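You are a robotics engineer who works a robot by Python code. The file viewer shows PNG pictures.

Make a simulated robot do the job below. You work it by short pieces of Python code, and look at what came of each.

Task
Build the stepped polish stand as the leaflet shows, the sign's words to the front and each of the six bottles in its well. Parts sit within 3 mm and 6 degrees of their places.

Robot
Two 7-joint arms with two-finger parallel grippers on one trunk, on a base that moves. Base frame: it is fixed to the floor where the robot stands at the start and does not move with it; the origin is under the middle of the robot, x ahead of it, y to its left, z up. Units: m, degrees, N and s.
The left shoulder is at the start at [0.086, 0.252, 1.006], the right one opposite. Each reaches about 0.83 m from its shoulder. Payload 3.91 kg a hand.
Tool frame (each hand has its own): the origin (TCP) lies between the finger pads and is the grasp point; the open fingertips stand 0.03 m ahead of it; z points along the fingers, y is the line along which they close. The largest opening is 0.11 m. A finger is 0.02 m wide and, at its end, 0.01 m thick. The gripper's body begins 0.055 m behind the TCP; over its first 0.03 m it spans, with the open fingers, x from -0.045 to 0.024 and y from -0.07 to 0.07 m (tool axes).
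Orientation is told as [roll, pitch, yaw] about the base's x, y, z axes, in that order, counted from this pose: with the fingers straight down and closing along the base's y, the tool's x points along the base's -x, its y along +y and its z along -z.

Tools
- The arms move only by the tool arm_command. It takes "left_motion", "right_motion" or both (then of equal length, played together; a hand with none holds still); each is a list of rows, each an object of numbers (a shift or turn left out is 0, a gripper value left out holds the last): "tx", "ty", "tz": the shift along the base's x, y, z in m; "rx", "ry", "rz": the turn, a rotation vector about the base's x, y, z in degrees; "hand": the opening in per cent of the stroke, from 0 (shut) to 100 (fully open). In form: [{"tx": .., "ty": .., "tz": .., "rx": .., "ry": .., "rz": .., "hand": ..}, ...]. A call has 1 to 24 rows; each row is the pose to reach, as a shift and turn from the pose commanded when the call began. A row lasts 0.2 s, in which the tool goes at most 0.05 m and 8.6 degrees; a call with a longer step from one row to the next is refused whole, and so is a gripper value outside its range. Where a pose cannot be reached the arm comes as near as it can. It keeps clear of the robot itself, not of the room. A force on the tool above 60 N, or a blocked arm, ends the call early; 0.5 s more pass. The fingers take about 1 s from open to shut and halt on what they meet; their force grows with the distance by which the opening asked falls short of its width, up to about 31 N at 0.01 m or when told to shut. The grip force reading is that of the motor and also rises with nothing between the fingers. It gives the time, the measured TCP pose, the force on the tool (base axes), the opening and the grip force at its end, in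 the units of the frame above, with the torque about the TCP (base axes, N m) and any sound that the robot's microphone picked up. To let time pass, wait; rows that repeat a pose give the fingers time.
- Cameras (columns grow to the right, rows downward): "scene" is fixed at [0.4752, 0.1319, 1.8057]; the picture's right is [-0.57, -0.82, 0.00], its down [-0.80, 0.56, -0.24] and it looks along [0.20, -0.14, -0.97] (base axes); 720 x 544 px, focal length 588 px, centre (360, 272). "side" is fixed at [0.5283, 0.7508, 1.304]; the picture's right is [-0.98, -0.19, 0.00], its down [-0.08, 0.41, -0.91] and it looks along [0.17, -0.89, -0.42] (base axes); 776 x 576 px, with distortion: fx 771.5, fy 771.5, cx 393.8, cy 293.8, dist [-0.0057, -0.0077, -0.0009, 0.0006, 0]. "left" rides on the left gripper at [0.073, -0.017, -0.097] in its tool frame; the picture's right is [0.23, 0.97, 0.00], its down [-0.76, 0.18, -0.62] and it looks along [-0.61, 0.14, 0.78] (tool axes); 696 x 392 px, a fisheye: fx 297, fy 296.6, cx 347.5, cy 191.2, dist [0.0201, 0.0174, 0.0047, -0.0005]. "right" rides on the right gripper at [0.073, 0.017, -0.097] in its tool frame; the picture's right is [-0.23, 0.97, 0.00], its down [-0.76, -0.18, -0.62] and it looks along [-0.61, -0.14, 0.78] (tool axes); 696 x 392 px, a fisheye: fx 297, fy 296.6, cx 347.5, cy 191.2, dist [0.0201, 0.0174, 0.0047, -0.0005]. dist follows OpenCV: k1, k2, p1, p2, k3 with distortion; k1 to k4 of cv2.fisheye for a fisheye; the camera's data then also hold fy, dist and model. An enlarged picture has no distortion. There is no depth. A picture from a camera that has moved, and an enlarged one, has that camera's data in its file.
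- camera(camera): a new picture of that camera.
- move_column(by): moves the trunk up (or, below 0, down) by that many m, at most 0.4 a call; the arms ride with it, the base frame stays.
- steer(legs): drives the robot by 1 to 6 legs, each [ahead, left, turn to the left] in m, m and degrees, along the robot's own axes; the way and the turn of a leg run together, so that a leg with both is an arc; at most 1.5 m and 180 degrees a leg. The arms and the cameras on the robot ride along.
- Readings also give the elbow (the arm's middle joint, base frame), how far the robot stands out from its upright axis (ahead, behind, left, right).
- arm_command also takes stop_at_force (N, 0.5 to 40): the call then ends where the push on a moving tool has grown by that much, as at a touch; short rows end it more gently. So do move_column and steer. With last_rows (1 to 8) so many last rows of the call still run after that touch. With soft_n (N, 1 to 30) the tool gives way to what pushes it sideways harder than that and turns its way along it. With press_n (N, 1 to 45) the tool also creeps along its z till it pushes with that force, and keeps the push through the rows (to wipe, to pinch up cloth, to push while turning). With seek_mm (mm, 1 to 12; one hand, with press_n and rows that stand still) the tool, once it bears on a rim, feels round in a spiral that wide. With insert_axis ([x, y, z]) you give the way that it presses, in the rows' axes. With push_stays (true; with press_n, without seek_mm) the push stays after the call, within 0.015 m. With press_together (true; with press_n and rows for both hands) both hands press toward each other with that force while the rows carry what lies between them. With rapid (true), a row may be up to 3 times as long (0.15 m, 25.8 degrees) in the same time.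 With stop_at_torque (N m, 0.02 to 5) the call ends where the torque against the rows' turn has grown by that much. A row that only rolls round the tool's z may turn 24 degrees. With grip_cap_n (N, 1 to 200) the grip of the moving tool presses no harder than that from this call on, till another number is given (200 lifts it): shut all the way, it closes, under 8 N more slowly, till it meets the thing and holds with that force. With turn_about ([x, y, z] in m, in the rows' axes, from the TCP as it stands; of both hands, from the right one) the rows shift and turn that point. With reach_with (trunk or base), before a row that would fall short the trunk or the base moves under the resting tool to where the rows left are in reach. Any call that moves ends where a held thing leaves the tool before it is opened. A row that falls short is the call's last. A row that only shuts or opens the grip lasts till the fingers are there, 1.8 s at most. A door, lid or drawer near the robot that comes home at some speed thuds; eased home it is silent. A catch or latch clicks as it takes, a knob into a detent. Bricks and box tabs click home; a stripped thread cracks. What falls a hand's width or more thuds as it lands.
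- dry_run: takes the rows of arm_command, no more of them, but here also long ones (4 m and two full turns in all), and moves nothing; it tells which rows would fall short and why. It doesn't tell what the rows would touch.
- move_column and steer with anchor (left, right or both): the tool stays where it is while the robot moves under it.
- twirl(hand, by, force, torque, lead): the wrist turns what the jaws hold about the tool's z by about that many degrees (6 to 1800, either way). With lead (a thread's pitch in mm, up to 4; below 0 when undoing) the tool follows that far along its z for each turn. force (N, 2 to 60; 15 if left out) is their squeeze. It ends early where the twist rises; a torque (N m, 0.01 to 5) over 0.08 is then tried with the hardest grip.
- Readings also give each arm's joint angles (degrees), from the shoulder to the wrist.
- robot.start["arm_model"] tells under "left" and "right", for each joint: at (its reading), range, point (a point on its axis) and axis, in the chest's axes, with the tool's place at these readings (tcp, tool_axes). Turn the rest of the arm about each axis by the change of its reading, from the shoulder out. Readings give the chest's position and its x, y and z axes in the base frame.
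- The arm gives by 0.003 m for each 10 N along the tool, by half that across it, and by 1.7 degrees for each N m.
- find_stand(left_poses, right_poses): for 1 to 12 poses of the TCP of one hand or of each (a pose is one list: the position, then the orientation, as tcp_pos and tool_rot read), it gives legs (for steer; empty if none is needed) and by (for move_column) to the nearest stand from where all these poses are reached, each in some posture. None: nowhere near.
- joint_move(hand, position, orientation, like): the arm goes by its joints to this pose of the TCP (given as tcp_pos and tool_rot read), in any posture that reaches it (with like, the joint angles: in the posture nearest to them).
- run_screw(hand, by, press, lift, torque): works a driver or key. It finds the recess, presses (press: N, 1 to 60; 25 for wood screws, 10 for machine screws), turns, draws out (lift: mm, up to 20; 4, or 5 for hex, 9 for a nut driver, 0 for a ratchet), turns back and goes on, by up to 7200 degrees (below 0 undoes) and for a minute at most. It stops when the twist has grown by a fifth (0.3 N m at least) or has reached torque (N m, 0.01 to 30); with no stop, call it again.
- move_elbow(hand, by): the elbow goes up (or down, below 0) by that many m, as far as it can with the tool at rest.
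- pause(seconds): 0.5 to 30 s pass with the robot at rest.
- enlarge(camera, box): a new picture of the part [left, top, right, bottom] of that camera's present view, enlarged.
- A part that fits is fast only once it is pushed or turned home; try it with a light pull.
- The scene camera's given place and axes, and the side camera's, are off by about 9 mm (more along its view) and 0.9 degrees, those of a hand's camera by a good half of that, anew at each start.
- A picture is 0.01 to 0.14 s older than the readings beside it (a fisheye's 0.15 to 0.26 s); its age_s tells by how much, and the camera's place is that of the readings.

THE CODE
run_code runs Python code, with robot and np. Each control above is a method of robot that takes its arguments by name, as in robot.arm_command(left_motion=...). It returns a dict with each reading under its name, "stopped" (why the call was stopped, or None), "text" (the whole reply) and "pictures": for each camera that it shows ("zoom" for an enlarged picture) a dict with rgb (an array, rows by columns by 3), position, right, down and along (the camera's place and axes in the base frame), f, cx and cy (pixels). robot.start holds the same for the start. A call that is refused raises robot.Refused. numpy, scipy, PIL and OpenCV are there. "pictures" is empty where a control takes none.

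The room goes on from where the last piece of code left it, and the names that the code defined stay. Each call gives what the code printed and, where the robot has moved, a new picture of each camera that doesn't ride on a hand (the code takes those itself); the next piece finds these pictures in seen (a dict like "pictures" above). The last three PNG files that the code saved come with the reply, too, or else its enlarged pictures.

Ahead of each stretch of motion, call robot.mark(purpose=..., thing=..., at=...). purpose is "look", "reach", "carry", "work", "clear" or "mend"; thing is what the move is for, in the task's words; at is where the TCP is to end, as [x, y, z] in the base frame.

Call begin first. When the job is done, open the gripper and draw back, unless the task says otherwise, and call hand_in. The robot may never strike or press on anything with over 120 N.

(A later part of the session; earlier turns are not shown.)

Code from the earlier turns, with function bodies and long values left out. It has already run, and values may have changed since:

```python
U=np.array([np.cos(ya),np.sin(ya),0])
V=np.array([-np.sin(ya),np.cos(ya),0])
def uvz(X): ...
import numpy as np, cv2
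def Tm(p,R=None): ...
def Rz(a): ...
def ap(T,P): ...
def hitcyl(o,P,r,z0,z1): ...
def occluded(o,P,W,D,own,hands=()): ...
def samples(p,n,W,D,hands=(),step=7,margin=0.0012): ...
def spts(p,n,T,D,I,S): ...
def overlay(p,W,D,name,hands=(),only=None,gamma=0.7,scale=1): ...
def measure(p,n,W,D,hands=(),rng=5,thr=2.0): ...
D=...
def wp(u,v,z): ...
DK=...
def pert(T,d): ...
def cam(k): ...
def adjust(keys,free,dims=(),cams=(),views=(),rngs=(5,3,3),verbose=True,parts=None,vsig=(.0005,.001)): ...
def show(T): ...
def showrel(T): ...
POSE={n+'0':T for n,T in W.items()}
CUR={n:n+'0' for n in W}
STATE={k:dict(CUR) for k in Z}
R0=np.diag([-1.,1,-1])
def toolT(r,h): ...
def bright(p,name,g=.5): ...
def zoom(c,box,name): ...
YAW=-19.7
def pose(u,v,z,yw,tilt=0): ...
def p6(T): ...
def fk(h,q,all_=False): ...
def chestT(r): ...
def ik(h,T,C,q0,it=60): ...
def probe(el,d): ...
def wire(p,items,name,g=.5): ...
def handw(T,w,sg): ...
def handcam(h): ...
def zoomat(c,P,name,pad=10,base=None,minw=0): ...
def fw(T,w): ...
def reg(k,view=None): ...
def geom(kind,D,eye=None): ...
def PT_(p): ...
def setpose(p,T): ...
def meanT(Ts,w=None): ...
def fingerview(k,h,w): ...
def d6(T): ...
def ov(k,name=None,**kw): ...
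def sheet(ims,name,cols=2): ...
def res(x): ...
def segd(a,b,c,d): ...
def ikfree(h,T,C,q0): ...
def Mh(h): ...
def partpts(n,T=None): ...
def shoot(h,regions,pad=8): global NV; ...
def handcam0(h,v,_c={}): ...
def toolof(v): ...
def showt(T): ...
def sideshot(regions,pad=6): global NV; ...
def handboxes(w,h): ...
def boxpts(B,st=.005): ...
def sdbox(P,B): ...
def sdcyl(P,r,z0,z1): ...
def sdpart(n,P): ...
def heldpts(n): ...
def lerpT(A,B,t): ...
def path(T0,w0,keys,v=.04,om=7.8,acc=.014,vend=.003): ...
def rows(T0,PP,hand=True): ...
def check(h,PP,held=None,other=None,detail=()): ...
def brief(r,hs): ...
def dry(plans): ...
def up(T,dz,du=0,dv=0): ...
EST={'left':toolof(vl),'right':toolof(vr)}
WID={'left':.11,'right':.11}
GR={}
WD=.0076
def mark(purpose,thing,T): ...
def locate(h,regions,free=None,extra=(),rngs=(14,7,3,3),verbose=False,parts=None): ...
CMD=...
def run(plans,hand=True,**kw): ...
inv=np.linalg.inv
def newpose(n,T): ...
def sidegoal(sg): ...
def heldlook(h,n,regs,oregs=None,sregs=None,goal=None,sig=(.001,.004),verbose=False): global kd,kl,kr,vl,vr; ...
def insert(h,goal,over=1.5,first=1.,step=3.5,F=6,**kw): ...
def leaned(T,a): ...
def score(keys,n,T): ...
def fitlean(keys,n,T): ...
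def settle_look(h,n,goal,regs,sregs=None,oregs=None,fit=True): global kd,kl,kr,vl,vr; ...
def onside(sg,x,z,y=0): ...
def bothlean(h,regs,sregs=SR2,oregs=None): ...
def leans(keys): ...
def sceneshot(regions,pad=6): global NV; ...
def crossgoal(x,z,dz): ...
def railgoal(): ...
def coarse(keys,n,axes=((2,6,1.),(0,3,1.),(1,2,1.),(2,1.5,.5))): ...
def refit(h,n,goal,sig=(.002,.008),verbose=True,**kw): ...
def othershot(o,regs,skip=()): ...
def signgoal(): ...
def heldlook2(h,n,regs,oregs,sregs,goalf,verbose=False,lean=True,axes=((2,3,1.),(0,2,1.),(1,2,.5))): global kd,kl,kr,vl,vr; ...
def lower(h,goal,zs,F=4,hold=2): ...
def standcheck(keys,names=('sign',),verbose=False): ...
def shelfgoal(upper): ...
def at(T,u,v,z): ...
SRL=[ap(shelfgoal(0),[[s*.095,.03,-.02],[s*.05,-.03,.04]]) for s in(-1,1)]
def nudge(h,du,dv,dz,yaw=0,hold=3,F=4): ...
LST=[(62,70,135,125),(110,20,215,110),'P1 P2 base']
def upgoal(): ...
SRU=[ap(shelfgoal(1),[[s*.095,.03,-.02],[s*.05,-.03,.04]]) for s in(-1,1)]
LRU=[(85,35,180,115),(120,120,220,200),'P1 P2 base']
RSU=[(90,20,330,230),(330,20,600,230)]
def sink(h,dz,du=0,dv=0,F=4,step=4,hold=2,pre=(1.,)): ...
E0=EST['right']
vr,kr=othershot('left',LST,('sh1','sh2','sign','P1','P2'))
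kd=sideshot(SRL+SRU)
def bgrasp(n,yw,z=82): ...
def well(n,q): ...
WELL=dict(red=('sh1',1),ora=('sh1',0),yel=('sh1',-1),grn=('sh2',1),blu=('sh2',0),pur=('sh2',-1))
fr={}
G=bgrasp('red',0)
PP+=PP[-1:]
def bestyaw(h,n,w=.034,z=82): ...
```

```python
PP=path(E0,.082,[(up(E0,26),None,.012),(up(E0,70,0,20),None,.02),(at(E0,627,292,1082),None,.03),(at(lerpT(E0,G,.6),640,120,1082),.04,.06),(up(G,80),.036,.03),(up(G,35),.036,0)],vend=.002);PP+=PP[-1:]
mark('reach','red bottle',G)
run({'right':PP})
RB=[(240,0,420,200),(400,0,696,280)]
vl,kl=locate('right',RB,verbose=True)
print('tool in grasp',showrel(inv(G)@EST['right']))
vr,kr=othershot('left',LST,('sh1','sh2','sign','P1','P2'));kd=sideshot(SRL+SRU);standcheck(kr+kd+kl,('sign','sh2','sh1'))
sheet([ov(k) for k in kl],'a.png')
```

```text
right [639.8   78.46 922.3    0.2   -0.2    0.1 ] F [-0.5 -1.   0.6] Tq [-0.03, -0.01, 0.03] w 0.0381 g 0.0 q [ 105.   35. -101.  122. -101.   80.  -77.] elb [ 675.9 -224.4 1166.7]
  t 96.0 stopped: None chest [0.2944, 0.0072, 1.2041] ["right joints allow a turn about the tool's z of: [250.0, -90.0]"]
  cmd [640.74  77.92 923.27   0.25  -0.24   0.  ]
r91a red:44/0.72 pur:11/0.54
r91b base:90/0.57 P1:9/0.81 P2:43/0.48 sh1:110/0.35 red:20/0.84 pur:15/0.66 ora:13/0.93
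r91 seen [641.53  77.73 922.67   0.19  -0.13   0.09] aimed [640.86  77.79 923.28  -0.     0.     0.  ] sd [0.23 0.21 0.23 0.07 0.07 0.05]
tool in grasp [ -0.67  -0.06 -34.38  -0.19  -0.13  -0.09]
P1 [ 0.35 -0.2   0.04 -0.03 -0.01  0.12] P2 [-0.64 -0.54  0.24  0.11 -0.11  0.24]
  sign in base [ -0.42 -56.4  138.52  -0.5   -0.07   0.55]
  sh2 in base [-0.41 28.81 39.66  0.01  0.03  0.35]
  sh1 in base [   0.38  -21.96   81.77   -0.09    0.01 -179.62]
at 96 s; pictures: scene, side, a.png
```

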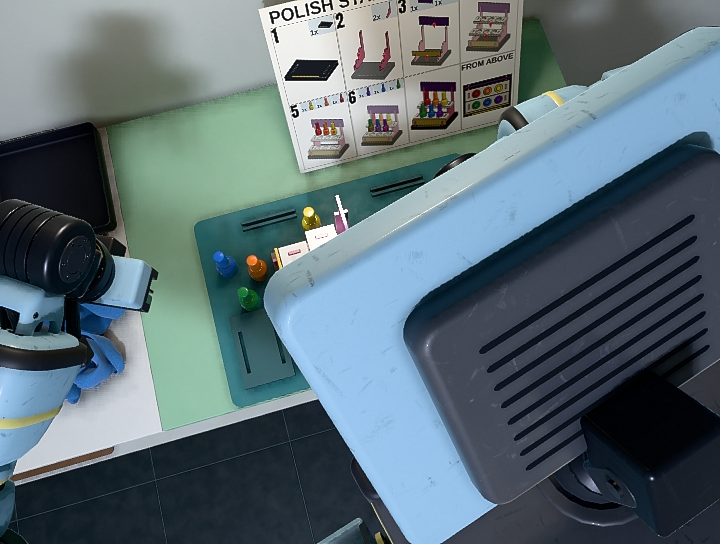

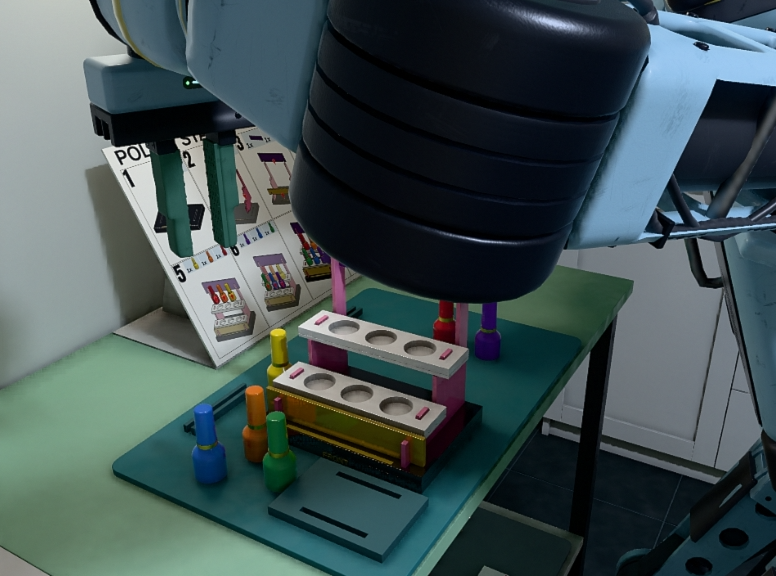

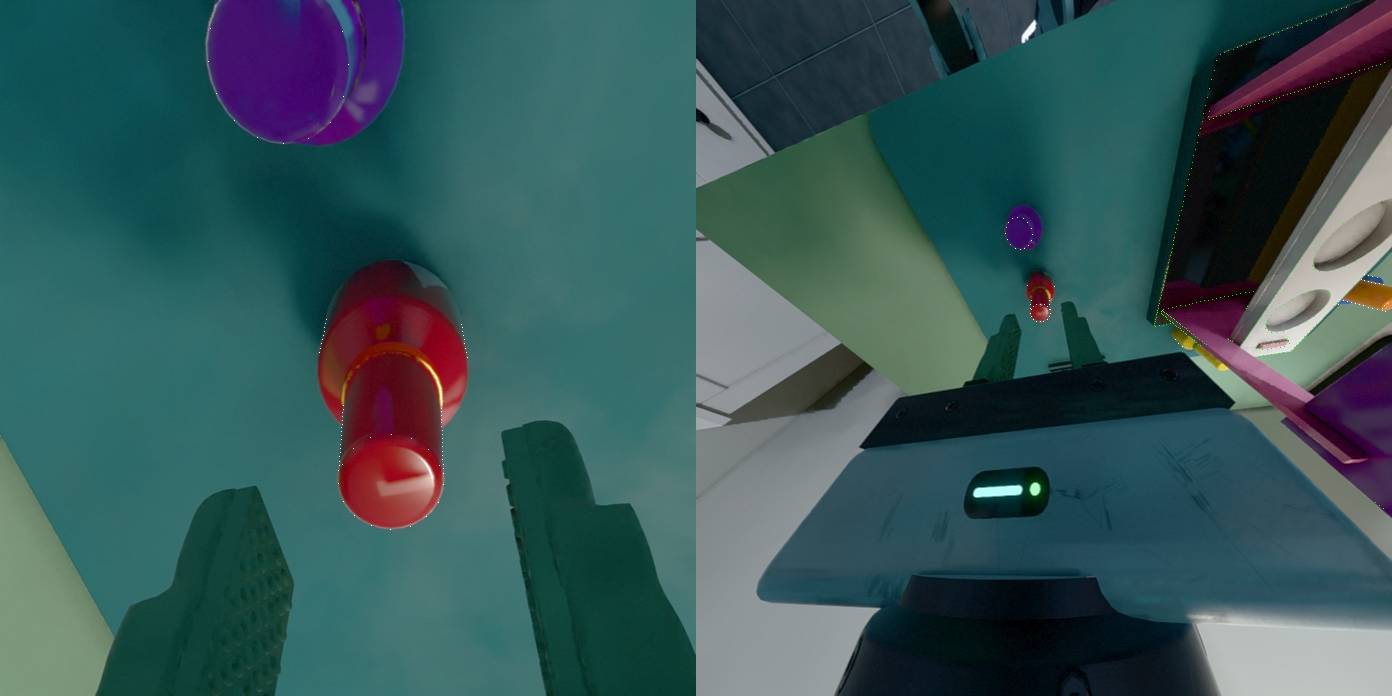

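```python
_geom1=geom
def geom(kind,D,eye=None):
    E,B=_geom1(kind,D,eye)
    if kind=='bottle' and eye is not None and np.hypot(eye[0],eye[1])>40:
        a=np.arctan2(eye[1],eye[0])+np.radians(np.linspace(-55,55,15));c=np.c_[D['bbr']*np.cos(a),D['bbr']*np.sin(a),np.full(15,1.)]/1e3
        E=np.concatenate([np.stack([c[:-1],c[1:]],1),E])
    return E,B
D['bbr']=16.0;DK['bottle']=DK['bottle']+['bbr']
adjust(kl,{},views=[vl],dims=['bbr'],rngs=(6,3),vsig=(.002,.003));print(D['bbr']);EST['right']=toolof(vl)
def grabbottle(h,n,G,regs):
    global vl,kl
    PP=path(EST[h],WID[h],[(G,.028,0)],vend=.003)+[(G,.011)]
    run({h:PP})
    P0=POSE[CUR[n]];i=newpose(n,P0)
    vl,kl=locate(h,regs,free={i:[.0006,.0006,.0002,.005,.005,1e-5]})
    GR[h]=inv(EST[h])@POSE[i];print('bottle in tool',np.round(GR[h][:3,3]*1e3,2),'axis',np.degrees(GR[h][:2,2]).round(2),'moved',showrel(inv(P0)@POSE[i]))
RB=[(240,0,420,200),(470,0,640,200)]
grabbottle('right','red',G,RB)
def placepose(h,n,yw):
    Wl=well(*WELL[n]);T=Tm([0,0,0],Rz(YAW+yw)@R0);T[:3,3]=Wl[:3,3]-T[:3,:3]@GR[h][:3,3];return T
E0=EST['right'];Tg=placepose('right','red',-90);print(showt(Tg))
PP=path(E0,0,[(up(E0,100),None,.05),(at(lerpT(E0,Tg,.55),655,160,1138),None,.06),(at(Tg,672,278,1138),None,.035),(up(Tg,60,0,8),None,.02),(up(Tg,12,0,0),None,0)],v=.037,om=8.2,acc=.012,vend=.002);PP+=PP[-1:]*min(2,24-len(PP))
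check('right',PP,'red',detail=['held-sign','hand-sign']);dry({'right':PP})
ov(kl[0],'a.png')
```

```text
r91a red:56/0.56 pur:11/0.91
r91b base:90/0.59 P1:9/0.76 P2:42/0.46 sh1:113/0.22 red:34/0.68 pur:15/0.60 yel:9/0.22 ora:12/0.78
16.412954316264752
  right [639.06  77.56 889.3   -0.1    0.    -0.  ] F [ 0.6 -0.2  0.7] Tq [0.0, 0.05, -0.01] w 0.0177 g 21.2 q [ 101.   34. -103.  120. -105.   78.  -78.] elb [ 674.7 -223.  1149. ]
  t 97.6 stopped: None chest [0.2944, 0.0072, 1.2041] ["right joints allow a turn about the tool's z of: [260.0, -100.0]"]
  cmd [640.    77.95 888.82   0.06  -0.22  -0.02]
r94 seen [640.24  77.95 889.34  -0.05  -0.07   0.04] aimed [640.86  77.79 888.28   0.     0.     0.  ] sd [0.22 0.17 0.24 0.06 0.07 0.05]
bottle in tool [-0.82 -0.42 83.06] axis [ 0.03 -0.02] moved [ 0.17 -0.42 -0.01 -0.07 -0.09 -0.  ]
[672.93 267.81 984.14   0.     0.   -90.  ]
right 23 rows; ik -0.0@23.0 held-mat 2.1@0.5 held-sh1 4.4@23.0 held-P2 10.8@23.0 hand-P2 14.8@21.0 held-sign 18.1@19.0 hand-sign 18.5@23.0 held-pur 27.9@2.0 | q [ 118.    3. -102.   86.  -81.   80.    6.]
hand-sign [93, 94, 96, 99, 102, 102, 100, 99, 97, 99, 100, 100, 96, 92, 88, 87, 86, 87, 87, 88, 88, 89, 89, 90, 90, 91, 91, 91, 87, 85, 70, 57, 43, 32, 29, 27, 25, 23, 22, 19, 19, 18, 18, 18, 18, 18]
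held-sign [162, 161, 157, 154, 149, 145, 141, 138, 129, 123, 116, 110, 103, 97, 91, 84, 77, 70, 63, 57, 51, 46, 41, 39, 37, 38, 38, 38, 33, 33, 24, 24, 24, 24, 22, 21, 19, 18, 19, 22, 22, 22, 22, 22, 22, 22]
dry: every row is in reach
at 98 s; pictures: scene, side, a.png
```

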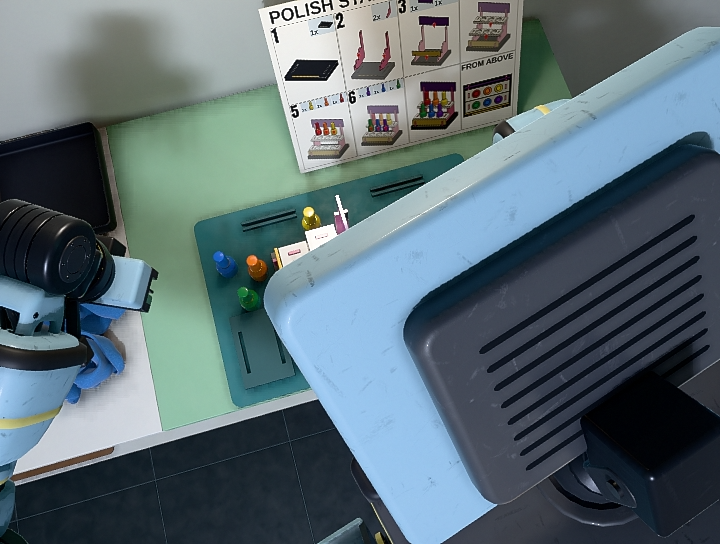

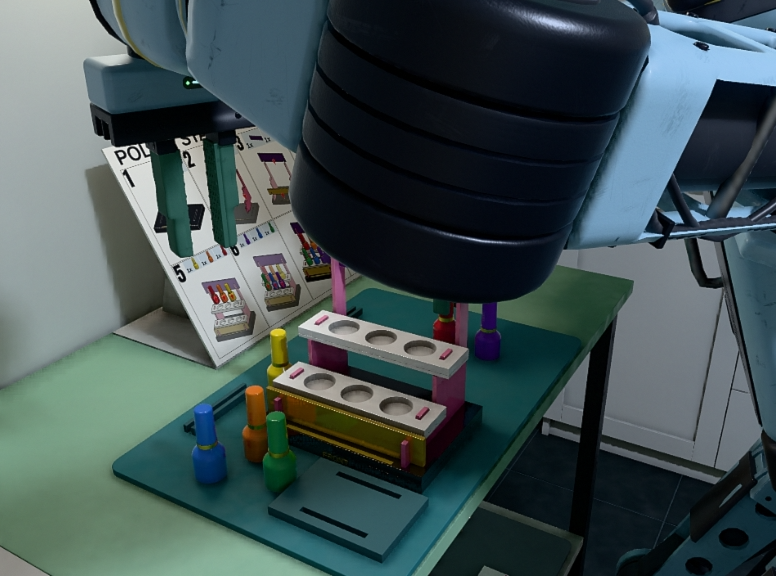

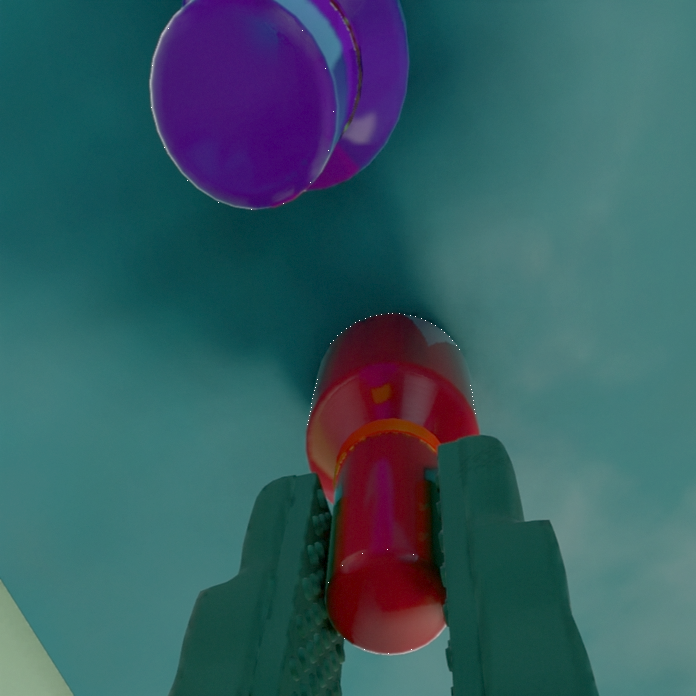

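```python
mark('carry','red bottle',Tg)
run({'right':PP},hand=False)
def bottlelook(h,n,regs,oregs=None,side=True,verbose=False):
    global vl,kl,kr,kd,vr
    o='right' if h=='left' else 'left'
    i=newpose(n,EST[h]@GR[h]);vl,kl=locate(h,regs,parts=[a for a in CUR if a!=n],rngs=(12,6,3));POSE[i]=EST[h]@GR[h];kr=[];vs=[vl]
    if oregs: vr,kr=othershot(o,oregs,[n]);vs.append(vr)
    Wl=well(*WELL[n]);kd=sideshot([ap(Wl,[[0,0,0],[0,0,.05]])]) if side else []
    sd=adjust(kl+kr+kd,{i:[.0007,.0007,.0005,.01,.01,1e-5]},views=vs,rngs=(6,3,3),vsig=(.002,.003),verbose=verbose)
    EST[h]=toolof(vl);G0=GR[h];GR[h]=inv(EST[h])@POSE[i];d=uvz(POSE[i][:3,3]-Wl[:3,3])
    print('slip',showrel(inv(G0)@GR[h]),'bottle - well (u,v,z)',d,'tilt',np.degrees([POSE[i][:3,2]@U,POSE[i][:3,2]@V]).round(2));return d
RW=[(240,20,420,200),(80,10,300,200),(380,10,620,200)]
d=bottlelook('right','red',RW,[LRU[1]],verbose=True)
sheet([ov(k) for k in(kl[0],kd[0])],'a.png')
```

```text
right [671.22 266.89 995.6    0.1    0.   -89.9 ] F [ 0.1 -0.3 -1.1] Tq [0.01, -0.02, 0.01] w 0.0177 g 21.0 q [ 116.    3. -100.   86.  -83.   81.    6.] elb [ 676.7  -37.1 1229.3]
  t 102.3 stopped: None chest [0.2926, 0.0055, 1.2057] ['left_mean force: [-0.02, 0.14, -0.33]', 'right_mean force: [0.07, -0.43, -0.45]', "right joints allow a turn about the tool's z of: [170.0, -170.0]"]
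  cmd [672.69 267.81 995.61   0.11  -0.15 -90.06]
r95 seen [672.73 267.7  995.49   0.16   0.15 -89.86] aimed [672.93 267.81 996.14   0.     0.   -90.  ] sd [0.12 0.1  0.09 0.03 0.03 0.02]
r95a base:20/0.37 P2:111/1.00 sign:10/1.32 sh1:168/0.41 sh2:87/0.35 red:55/0.52 yel:11/0.60
r95b base:133/0.53 P1:155/0.30 sign:28/0.42 rail:138/0.51 sh1:145/0.38 sh2:167/0.48
r95c base:33/0.30 P2:44/0.49 sign:22/1.79 rail:5/0.48 sh1:45/0.36 sh2:26/0.35 yel:42/0.22
l96a base:9/0.44 P2:57/0.38 sign:15/0.28 sh1:136/0.16 sh2:60/0.12 red:40/0.28 yel:19/0.82
d97a red:50/0.26
slip [ 0.07  0.32  0.58  0.09 -0.13 -0.01] bottle - well (u,v,z) [ 0.4  0.1 11.9] tilt [-0.32 -0.03]
at 102 s; pictures: scene, side, a.png
```

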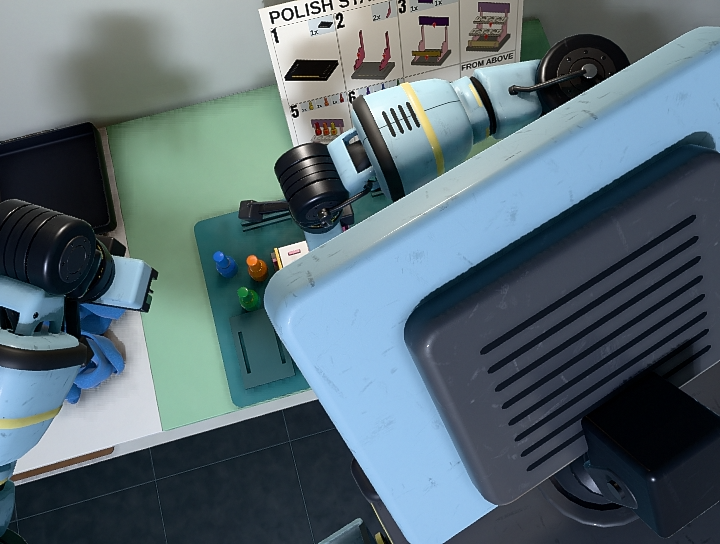

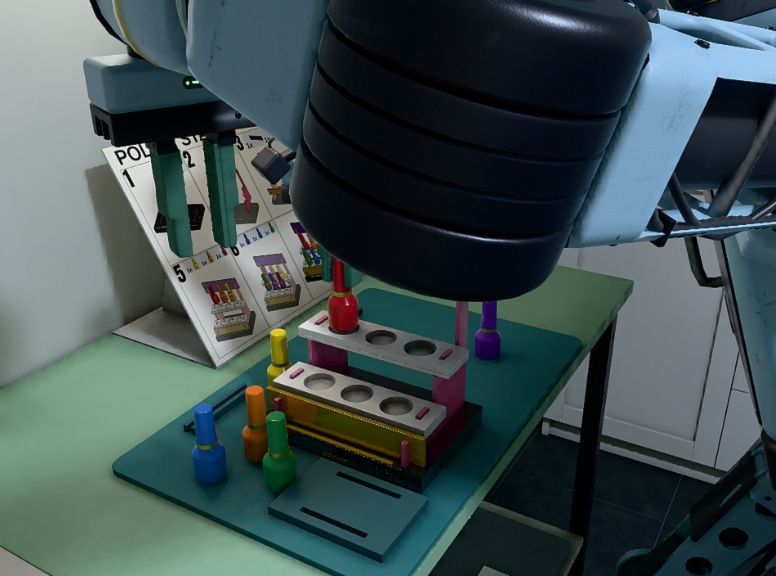

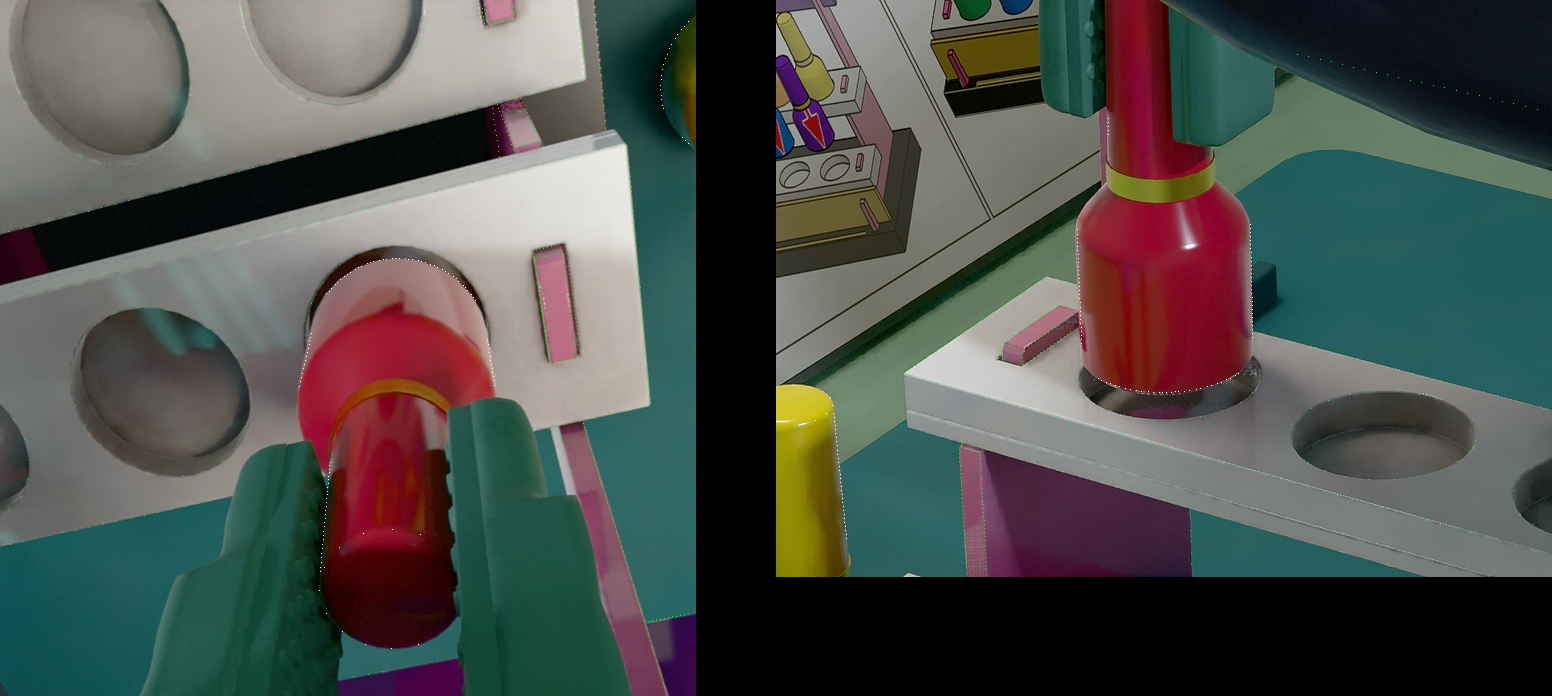

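```python
NAME=dict(red='red bottle',ora='orange bottle',yel='yellow bottle',grn='green bottle',blu='blue bottle',pur='purple bottle')
def setbottle(h,n,d,regs,oregs=None,side=True):
    r=sink(h,d[2]+.1,-d[0]*.9,-d[1]*.9,F=3,hold=1,pre=(1.,) if np.hypot(d[0],d[1])<1 else (.5,1.5))
    d=bottlelook(h,n,regs,oregs,side)
    if d[2]<1.8 and np.hypot(d[0],d[1])<1.6:
        E=EST[h];mark('clear',NAME[n],up(E,60));run({h:[(E,.0155),(E,.021),(E,.029)]});return True
    return False
print(setbottle('right','red',d,RW,[LRU[1]]))
vl,kl=locate('right',RW,parts=[a for a in CUR if a!='red']);vr,kr=othershot('left',LST+['yel ora','ora blu grn'],('red',));kd=sideshot(SRL+SRU);standcheck(kr+kd+kl,('sign','sh2','sh1','red'))
print(uvz(POSE[CUR['red']][:3,3]-well(*WELL['red'])[:3,3]))
sheet([ov(k) for k in(kr[2],kr[4])],'a.png')
```

```text
right [671.09 266.95 983.9    0.1    0.   -89.9 ] F [-0.5 -0.3  0.6] Tq [0.02, -0.02, 0.0] w 0.0177 g 20.9 q [ 115.    3. -100.   86.  -84.   80.    6.] elb [ 672.5  -38.1 1222.1]
  t 104.0 stopped: stopped in row 6 (right hand): the force on the tool changed by as much as was asked; the commanded pose now lies on the row's line, as far along as the tool got chest [0.2926, 0.0055, 1.2057] ["right joints allow a turn about the tool's z of: [170.0, -170.0]", "stopped in row 6 (right hand): the force on the tool changed by as much as was asked; the commanded pose now lies on the row's line, as far along as the tool got"]
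  cmd [672.33 267.72 983.61   0.11  -0.15 -90.06]
r98 seen [672.9  267.63 983.87   0.16   0.12 -89.88] aimed [672.34 267.61 983.9    0.17   0.15 -89.86] sd [0.12 0.1  0.09 0.03 0.03 0.02]
slip [-0.24 -0.24  0.12 -0.35  0.03 -0.  ] bottle - well (u,v,z) [0.2 0.2 0.4] tilt [0.02 0.08]
  right [671.03 266.82 983.9    0.1    0.   -89.9 ] F [ 0.1 -0.6 -0.7] Tq [0.0, 0.02, 0.0] w 0.0291 g 0.1 q [ 115.    3. -100.   86.  -84.   80.    6.] elb [ 672.5  -38.1 1222.1]
  t 105.0 stopped: None chest [0.2926, 0.0055, 1.2057] ['left_mean force: [0.01, -0.01, 0.04]', 'right_mean force: [-0.02, 0.14, -0.04]', "right joints allow a turn about the tool's z of: [170.0, -170.0]"]
  cmd [672.33 267.72 983.9    0.11  -0.15 -90.06]
True
r101 seen [673.05 267.65 983.76   0.07   0.1  -89.88] aimed [672.89 267.61 983.86   0.16   0.14 -89.88] sd [0.13 0.1  0.09 0.03 0.03 0.02]
P1 [ 0.28 -0.28  0.09 -0.03  0.05  0.14] P2 [-0.41 -0.19  0.1   0.2  -0.09  0.18]
  sign in base [ -0.41 -56.85 137.94  -0.39   0.01   0.48]
  sh2 in base [-0.47 28.84 39.7   0.07 -0.    0.35]
  sh1 in base [   0.31  -22.04   81.72    0.04    0.21 -179.5 ]
  red in base [ 47.73 -21.45  74.46  -0.24   0.22 -69.99]
[0.3 0.2 0.3]
at 105 s; pictures: scene, side, a.png
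```

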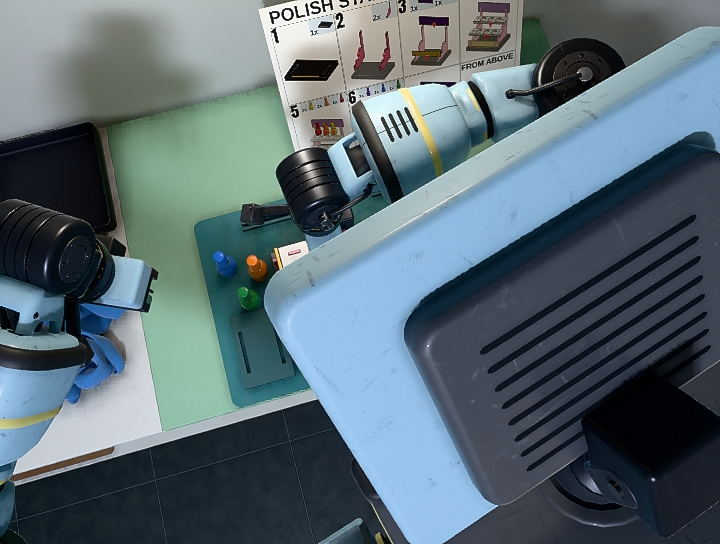

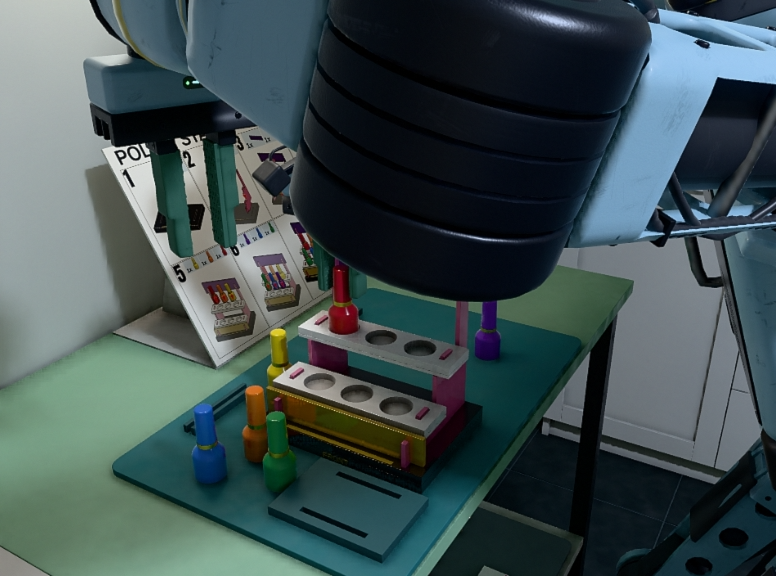

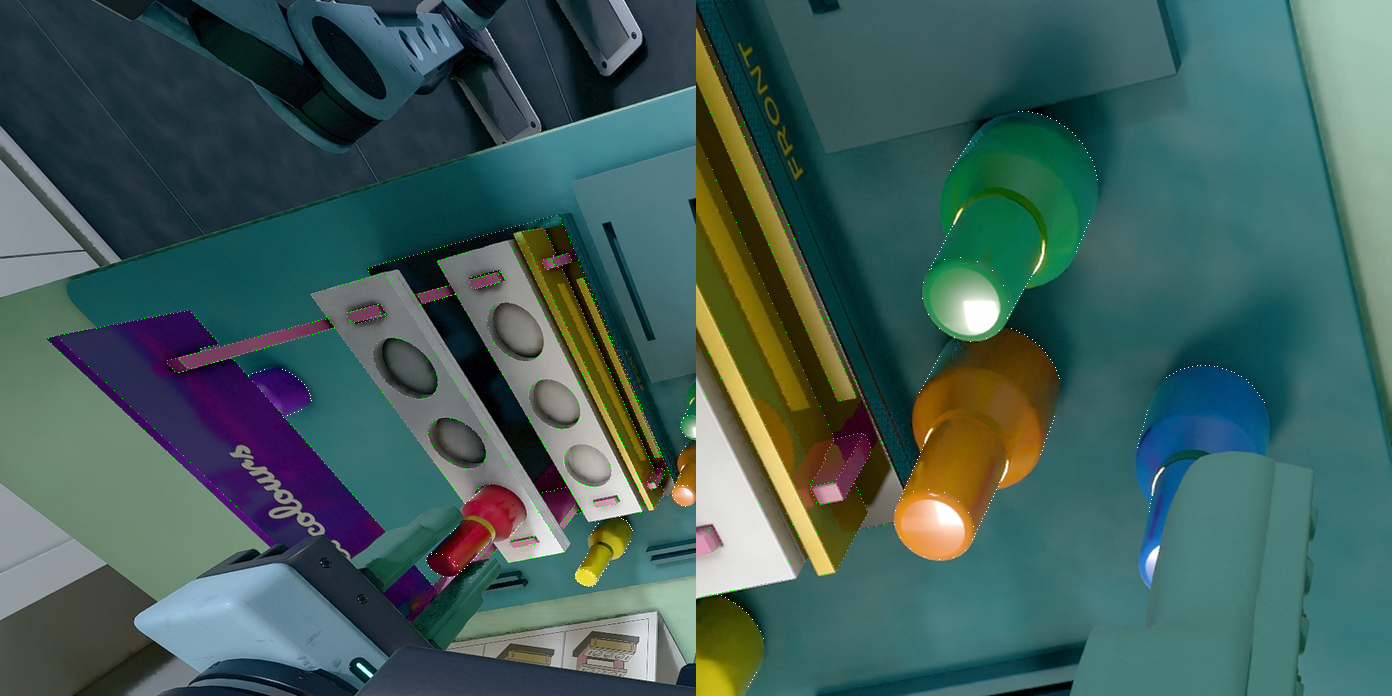

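```python
_boxpts0=boxpts
def cylpts(r,z0,z1): return np.array([[rr*np.cos(a),rr*np.sin(a),z] for z in np.linspace(z0,z1,6) for rr in((r,) if z!=z1 else (r,.8*r,.6*r)) for a in np.arange(48)*np.pi/24])/1e3
CY=np.vstack([cylpts(32,-104,-88),cylpts(42,-145,-104),cylpts(70,-240,-143)])
def boxpts(B,st=.005):
    if len(B)==12 and abs(B[9][4]+.25)<1e-9: return np.vstack([_boxpts0(np.delete(B,[8,9],0),st),CY])
    return _boxpts0(B,st)
bestyaw('left','yel',.031,86);bestyaw('left','ora',.032)
EST['left']=toolof(vr)
E0=EST['right'];GP_=bgrasp('pur',-90)
PR=path(E0,.029,[(up(E0,96,0,3),None,.035),(at(E0,600,105,1080),.036,.06),(up(GP_,80),None,.03),(up(GP_,35),.036,0)],vend=.002)
G=bgrasp('ora',-72)
PL=[(EST['left'],.022)]*5+path(EST['left'],.022,[(up(G,85),.033,.04),(up(G,35),.033,0)],v=.034,vend=.002);PL+=PL[-1:]
check('right',PR,other=PL);check('left',PL,other=PR,detail=['hand-other']);dry({'left':PL,'right':PR})
print([round(np.linalg.norm(PL[min(i,len(PL)-1)][0][:2,3]-PR[min(i,len(PR)-1)][0][:2,3])*1e3) for i in range(18)])
```

```text
yel -180:P2 12, -165:sign 5, -150:sign 10, -135:sh1 12, -120:sh1 9, -105:sign 5, -90:sh1 10, -75:sign 5, -60:sign 5, -45:sign 7, -30:sign 6, -15:red 1, 0:red 1, 15:sign -2, 30:sign -2
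ora -180:P2 6, -165:P2 5, -150:P2 5, -135:P2 11, -120:grn 13, -105:grn 12, -90:grn 12, -75:grn 18, -60:blu 16, -45:P2 11, -30:P2 5, -15:P2 5, 0:P2 6, 15:P2 5, 30:P2 5
right 14 rows; ik -0.0@14.0 hand-red 4.4@0.5 hand-pur 11.3@14.0 hand-P2 14.9@0.5 hand-sign 18.6@0.5 | q [ 109.   32. -107.  131. -102.   77.   25.]
left 17 rows; ik -0.0@17.0 hand-ora 10.3@16.0 hand-grn 22.7@17.0 hand-blu 24.5@17.0 | q [106.  34. -99.  93.  86. -79. -26.]
dry: every row is in reach
[253, 253, 252, 264, 297, 328, 353, 368, 372, 366, 357, 344, 335, 332, 332, 332, 332, 332]
at 105 s; pictures: scene, side
```

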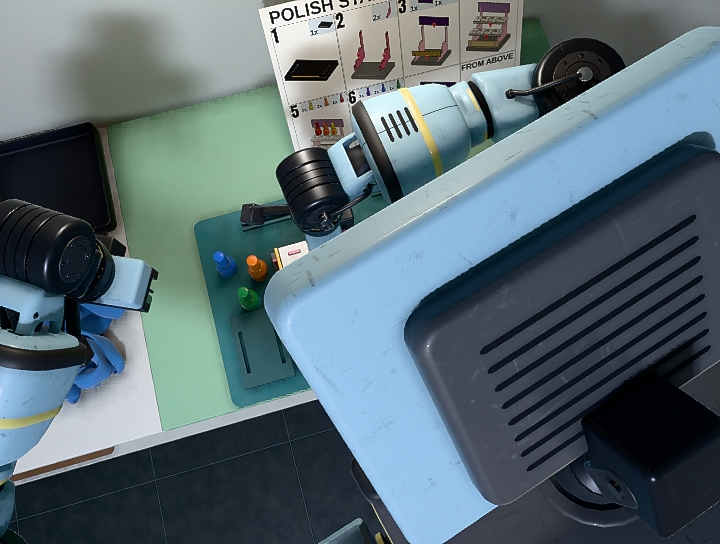

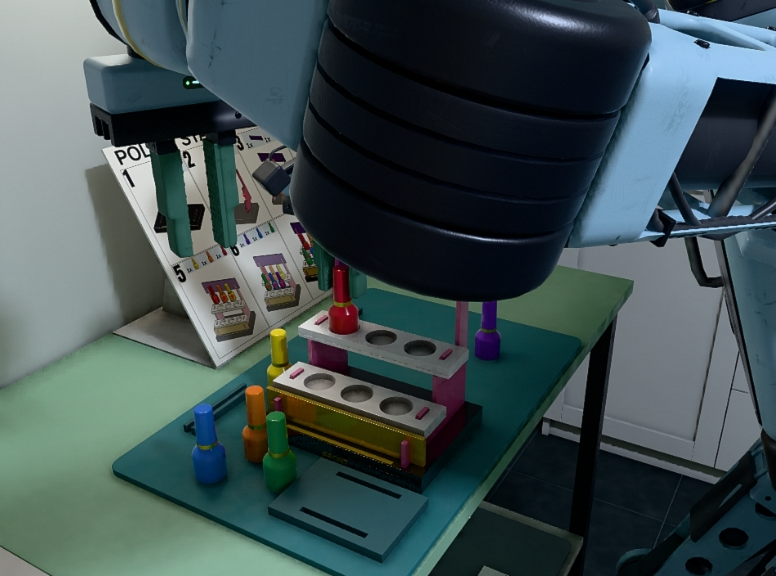

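```python
PR=path(E0,.029,[(up(E0,104,0,4),.036,.035),(at(E0,600,105,1086),.036,.06),(up(GP_,80),None,.03),(up(GP_,35),.036,0)],vend=.002)
PL=PL[2:]
check('right',PR,other=PL,detail=['hand-sign'])
mark('reach','orange bottle',G)
run({'left':PL,'right':PR})
LB=[(280,0,460,200),(100,10,330,230)]
vl,kl=locate('left',LB,verbose=True)
print('tool in grasp',showrel(inv(G)@EST['left']))
sheet([ov(k) for k in kl],'a.png')
```

```text
right 15 rows; ik -0.0@15.0 hand-red 4.5@0.5 hand-pur 11.3@15.0 hand-P2 14.9@0.5 hand-sign 18.6@0.5 | q [ 109.   32. -107.  131. -102.   77.   25.]
hand-sign [19, 19, 20, 22, 23, 25, 25, 36, 35, 41, 41, 45, 54, 66, 79, 93, 103, 115, 121, 108, 93, 80, 69, 60, 55, 53, 52, 52, 52, 52]
  left [701.37 386.77 922.7    0.2   -0.2  -71.8 ] F [-0.7  0.5 -0.2] Tq [-0.01, 0.0, -0.02] w 0.0314 g 0.1 q [103.  34. -95.  94.  84. -82. -26.] elb [ 469.8  582.4 1158.6]
  right [578.29  77.9  923.7    0.2    0.1  -89.9 ] F [-0.1 -0.3  0.5] Tq [0.03, 0.0, -0.02] w 0.036 g 0.1 q [ 110.   31. -108.  132. -102.   76.   26.] elb [ 683.4 -202.  1189.9]
  t 108.3 stopped: None chest [0.2926, 0.0055, 1.2057] ["left joints allow a turn about the tool's z of: [140.0, -200.0]", "right joints allow a turn about the tool's z of: [150.0, -200.0]"]
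  cmd [701.9  386.66 922.88   0.14  -0.45 -72.25]
  cmd [580.15  78.04 923.4    0.04  -0.25 -90.17]
l104a base:40/0.47 P2:33/0.36 rail:35/0.34 sh2:9/0.34 ora:59/0.58 blu:59/0.43 grn:16/0.60
l104b base:201/0.42 P1:117/0.29 P2:13/0.36 rail:166/0.18 sh1:29/0.09 sh2:183/0.15 yel:5/0.86 grn:16/0.67
l104 seen [702.71 387.55 923.14   0.15  -0.05 -71.85] aimed [702.45 387.21 923.4   -0.     0.   -72.  ] sd [0.14 0.13 0.1  0.04 0.04 0.02]
tool in grasp [  0.24   0.35 -34.74  -0.15  -0.05  -0.15]
at 108 s; pictures: scene, side, a.png
```

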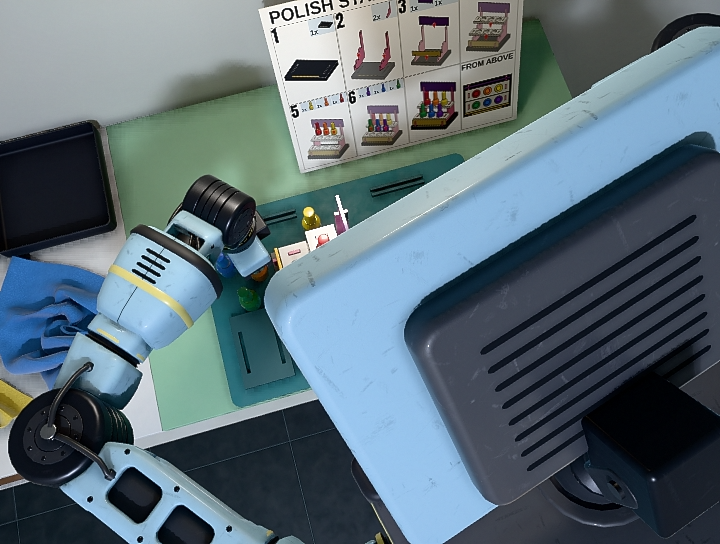

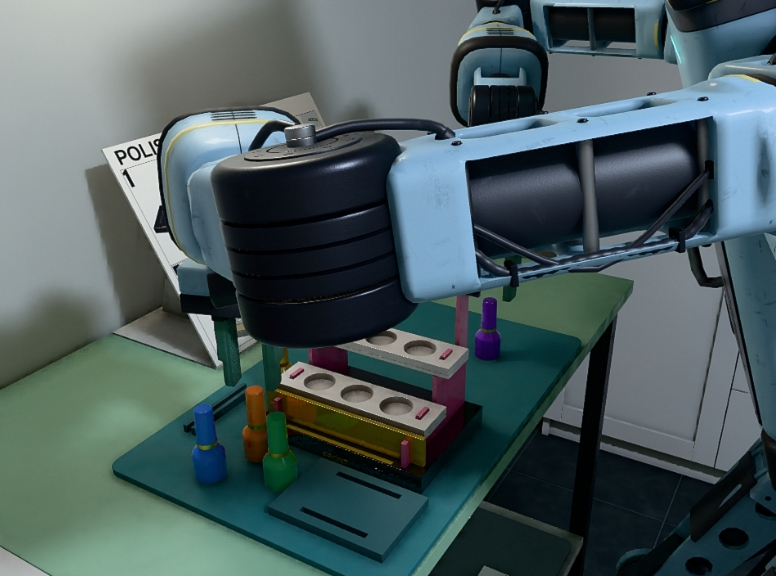

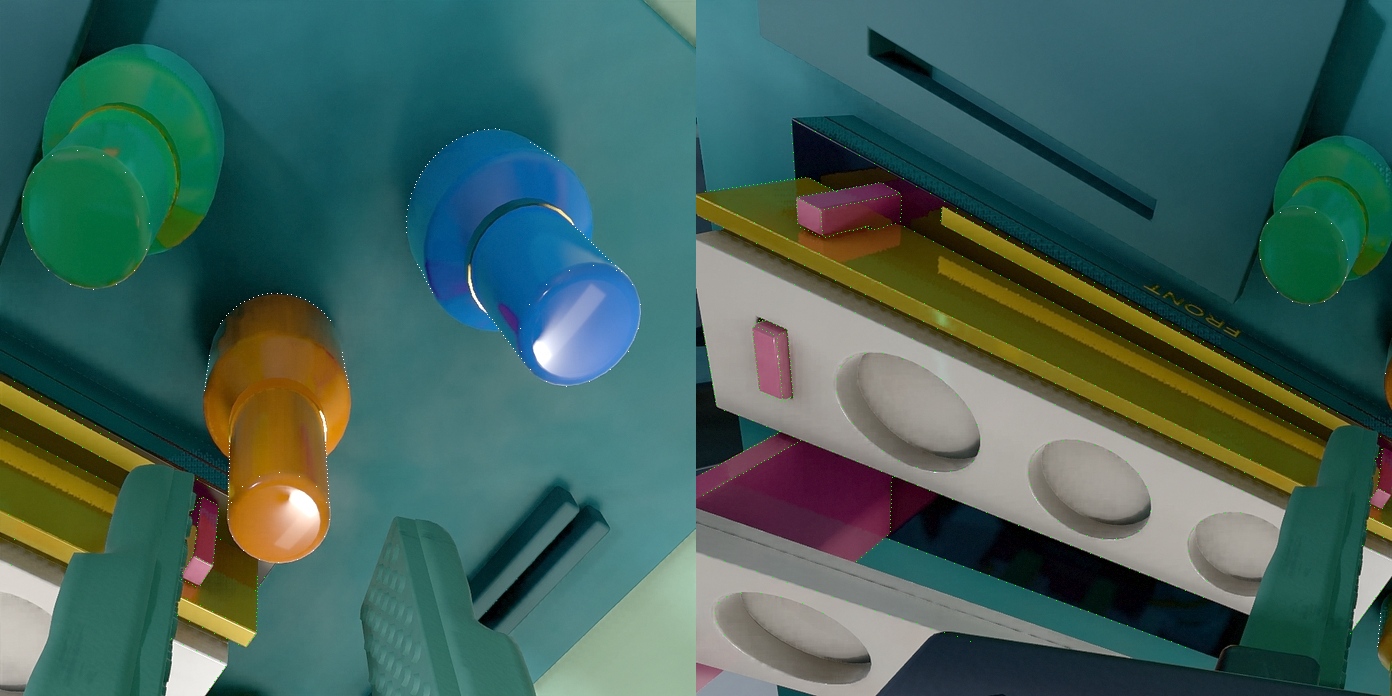

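```python
grabbottle('left','ora',G,LB)
E0=EST['left'];Tg=placepose('left','ora',-90);print(showt(Tg))
PP=path(E0,0,[(up(E0,118),None,.04),(up(Tg,36,0,50),None,.03),(up(Tg,34),None,.014),(up(Tg,12),None,0)],v=.03,acc=.012,vend=.002);PP+=PP[-1:]*2
check('left',PP,'ora',detail=['held-P2','held-red','held-sh1','hand-red','hand-sign']);dry({'left':PP})
ov(kl[0],'a.png')
```

```text
left [701.1  384.86 888.3    0.     0.   -72.4 ] F [-0.4  1.2  0.6] Tq [0.04, 0.02, 0.03] w 0.0174 g 22.3 q [100.  33. -97.  92.  81. -78. -27.] elb [ 466.4  579.7 1146.6]
  t 109.9 stopped: None chest [0.2924, 0.0055, 1.2061] ["left joints allow a turn about the tool's z of: [140.0, -200.0]"]
  cmd [701.64 386.32 888.15  -0.01  -0.41 -72.4 ]
l105 seen [702.21 386.91 887.77   0.12   0.05 -72.36] aimed [702.45 387.21 888.4    0.     0.   -72.  ] sd [0.13 0.13 0.09 0.04 0.04 0.02]
bottle in tool [-0.07  0.16 81.37] axis [0.07 0.06] moved [-0.01 -0.21  0.   -0.02 -0.06  0.  ]
[625.17 266.87 982.43   0.     0.   -90.  ]
left 15 rows; ik -0.0@15.0 held-mat 2.1@0.5 held-sh1 4.3@13.0 held-base 11.5@0.5 held-P2 14.8@2.5 hand-red 14.9@15.0 held-red 15.1@15.0 held-sign 17.0@11.0 hand-sign 18.2@15.0 hand-P2 19.6@0.5 hand-grn 21.5@1.0 held-rail 21.9@3.0 held-grn 22.1@2.0 hand-rail 22.7@0.5 held-blu 23.4@0.5 hand-blu 23.7@0.5 held-sh2 29.1@1.5 hand-sh2 30.0@1.0 | q [115.  26. -98. 112.  92. -83. -19.]
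hand-sign [83, 84, 86, 89, 96, 101, 101, 101, 100, 101, 98, 96, 90, 84, 79, 74, 68, 63, 49, 36, 29, 21, 21, 19, 18, 18, 18, 18, 18, 18]
hand-red [55, 55, 57, 60, 61, 62, 66, 72, 78, 86, 82, 78, 71, 64, 56, 48, 38, 31, 24, 20, 19, 19, 18, 15, 15, 15, 15, 15, 15, 15]
held-P2 [15, 15, 15, 15, 15, 15, 21, 32, 44, 56, 59, 64, 65, 63, 63, 65, 65, 66, 63, 63, 61, 60, 59, 58, 58, 58, 58, 58, 58, 58]
held-sh1 [86, 86, 86, 86, 82, 80, 80, 80, 78, 76, 70, 64, 56, 49, 42, 36, 30, 27, 27, 27, 22, 17, 11, 6, 5, 4, 4, 4, 4, 4]
held-red [98, 98, 97, 97, 94, 92, 91, 91, 89, 86, 78, 70, 60, 52, 45, 39, 33, 28, 21, 17, 16, 15, 15, 15, 15, 15, 15, 15, 15, 15]
dry: every row is in reach
at 110 s; pictures: scene, side, a.png
```

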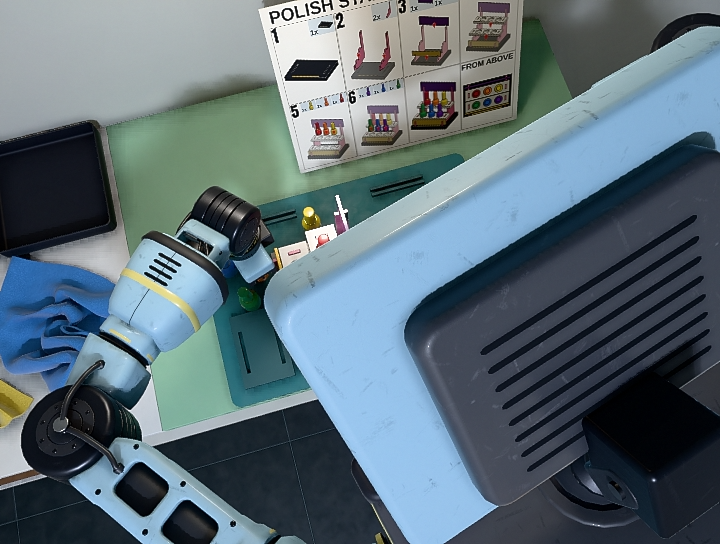

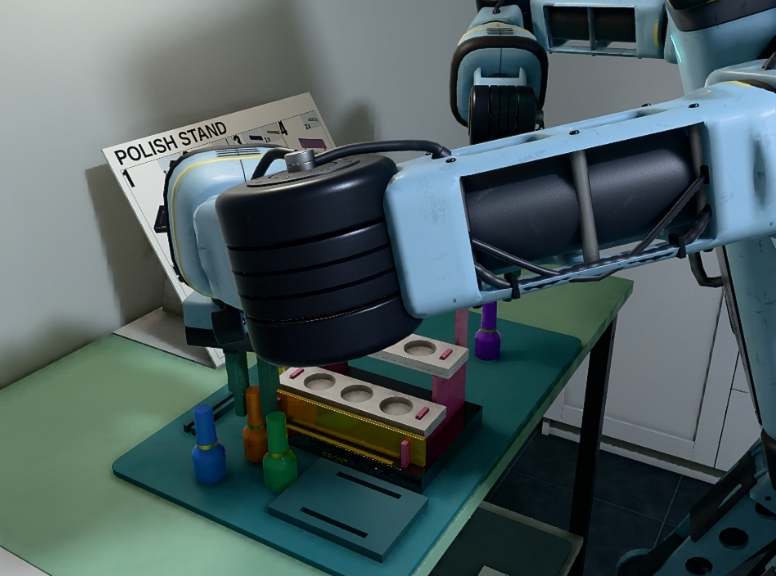

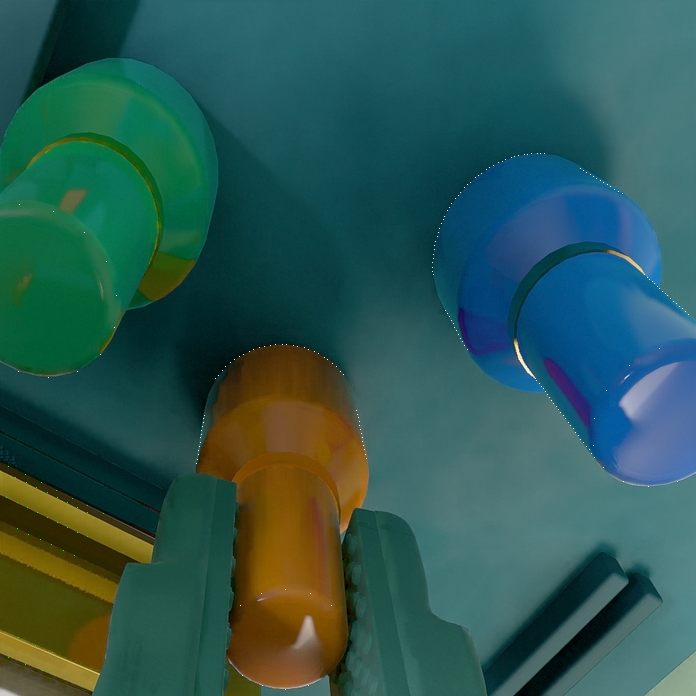

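```python
mark('carry','orange bottle',Tg)
run({'left':PP},hand=False)
LW=[(270,20,450,200),(80,10,310,200),(400,10,620,200)]
d=bottlelook('left','ora',LW,verbose=True)
sheet([ov(k) for k in(kl[0],kd[0])],'a.png')
```

```text
left [623.83 264.26 994.6   -0.3   -0.1  -90.  ] F [ 1.2 -0.2 -0.2] Tq [-0.01, -0.01, 0.04] w 0.0175 g 18.1 q [109.  26. -92. 112.  89. -88. -18.] elb [ 501.4  548.3 1195.2]
  t 113.0 stopped: None chest [0.2924, 0.0055, 1.2062] ['left_mean force: [0.42, 0.51, -0.88]', 'right_mean force: [0.07, 0.05, 0.28]', "left joints allow a turn about the tool's z of: [150.0, -190.0]"]
  cmd [624.6  266.28 994.81  -0.13  -0.45 -90.04]
l106 seen [626.48 265.93 994.7   -0.12  -0.11 -89.85] aimed [625.17 266.87 994.43   0.     0.   -90.  ] sd [0.11 0.09 0.08 0.03 0.03 0.01]
l106a base:19/0.86 P2:16/0.66 sh1:85/0.66 sh2:85/0.42 red:56/1.01 ora:39/0.44
l106b base:41/0.89 P1:177/0.27 sign:51/1.04 rail:60/0.67 sh1:97/0.44 sh2:101/0.23
l106c base:80/0.46 P2:96/0.43 sign:19/0.33 rail:72/0.70 sh1:45/0.15 sh2:104/0.62 red:37/0.84 yel:41/0.25
d107a ora:48/0.84
slip [ 0.14 -0.03 -0.1  -0.06 -0.04 -0.01] bottle - well (u,v,z) [ 1.3 -1.1 12.2] tilt [0.13 0.24]
at 113 s; pictures: scene, side, a.png
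```

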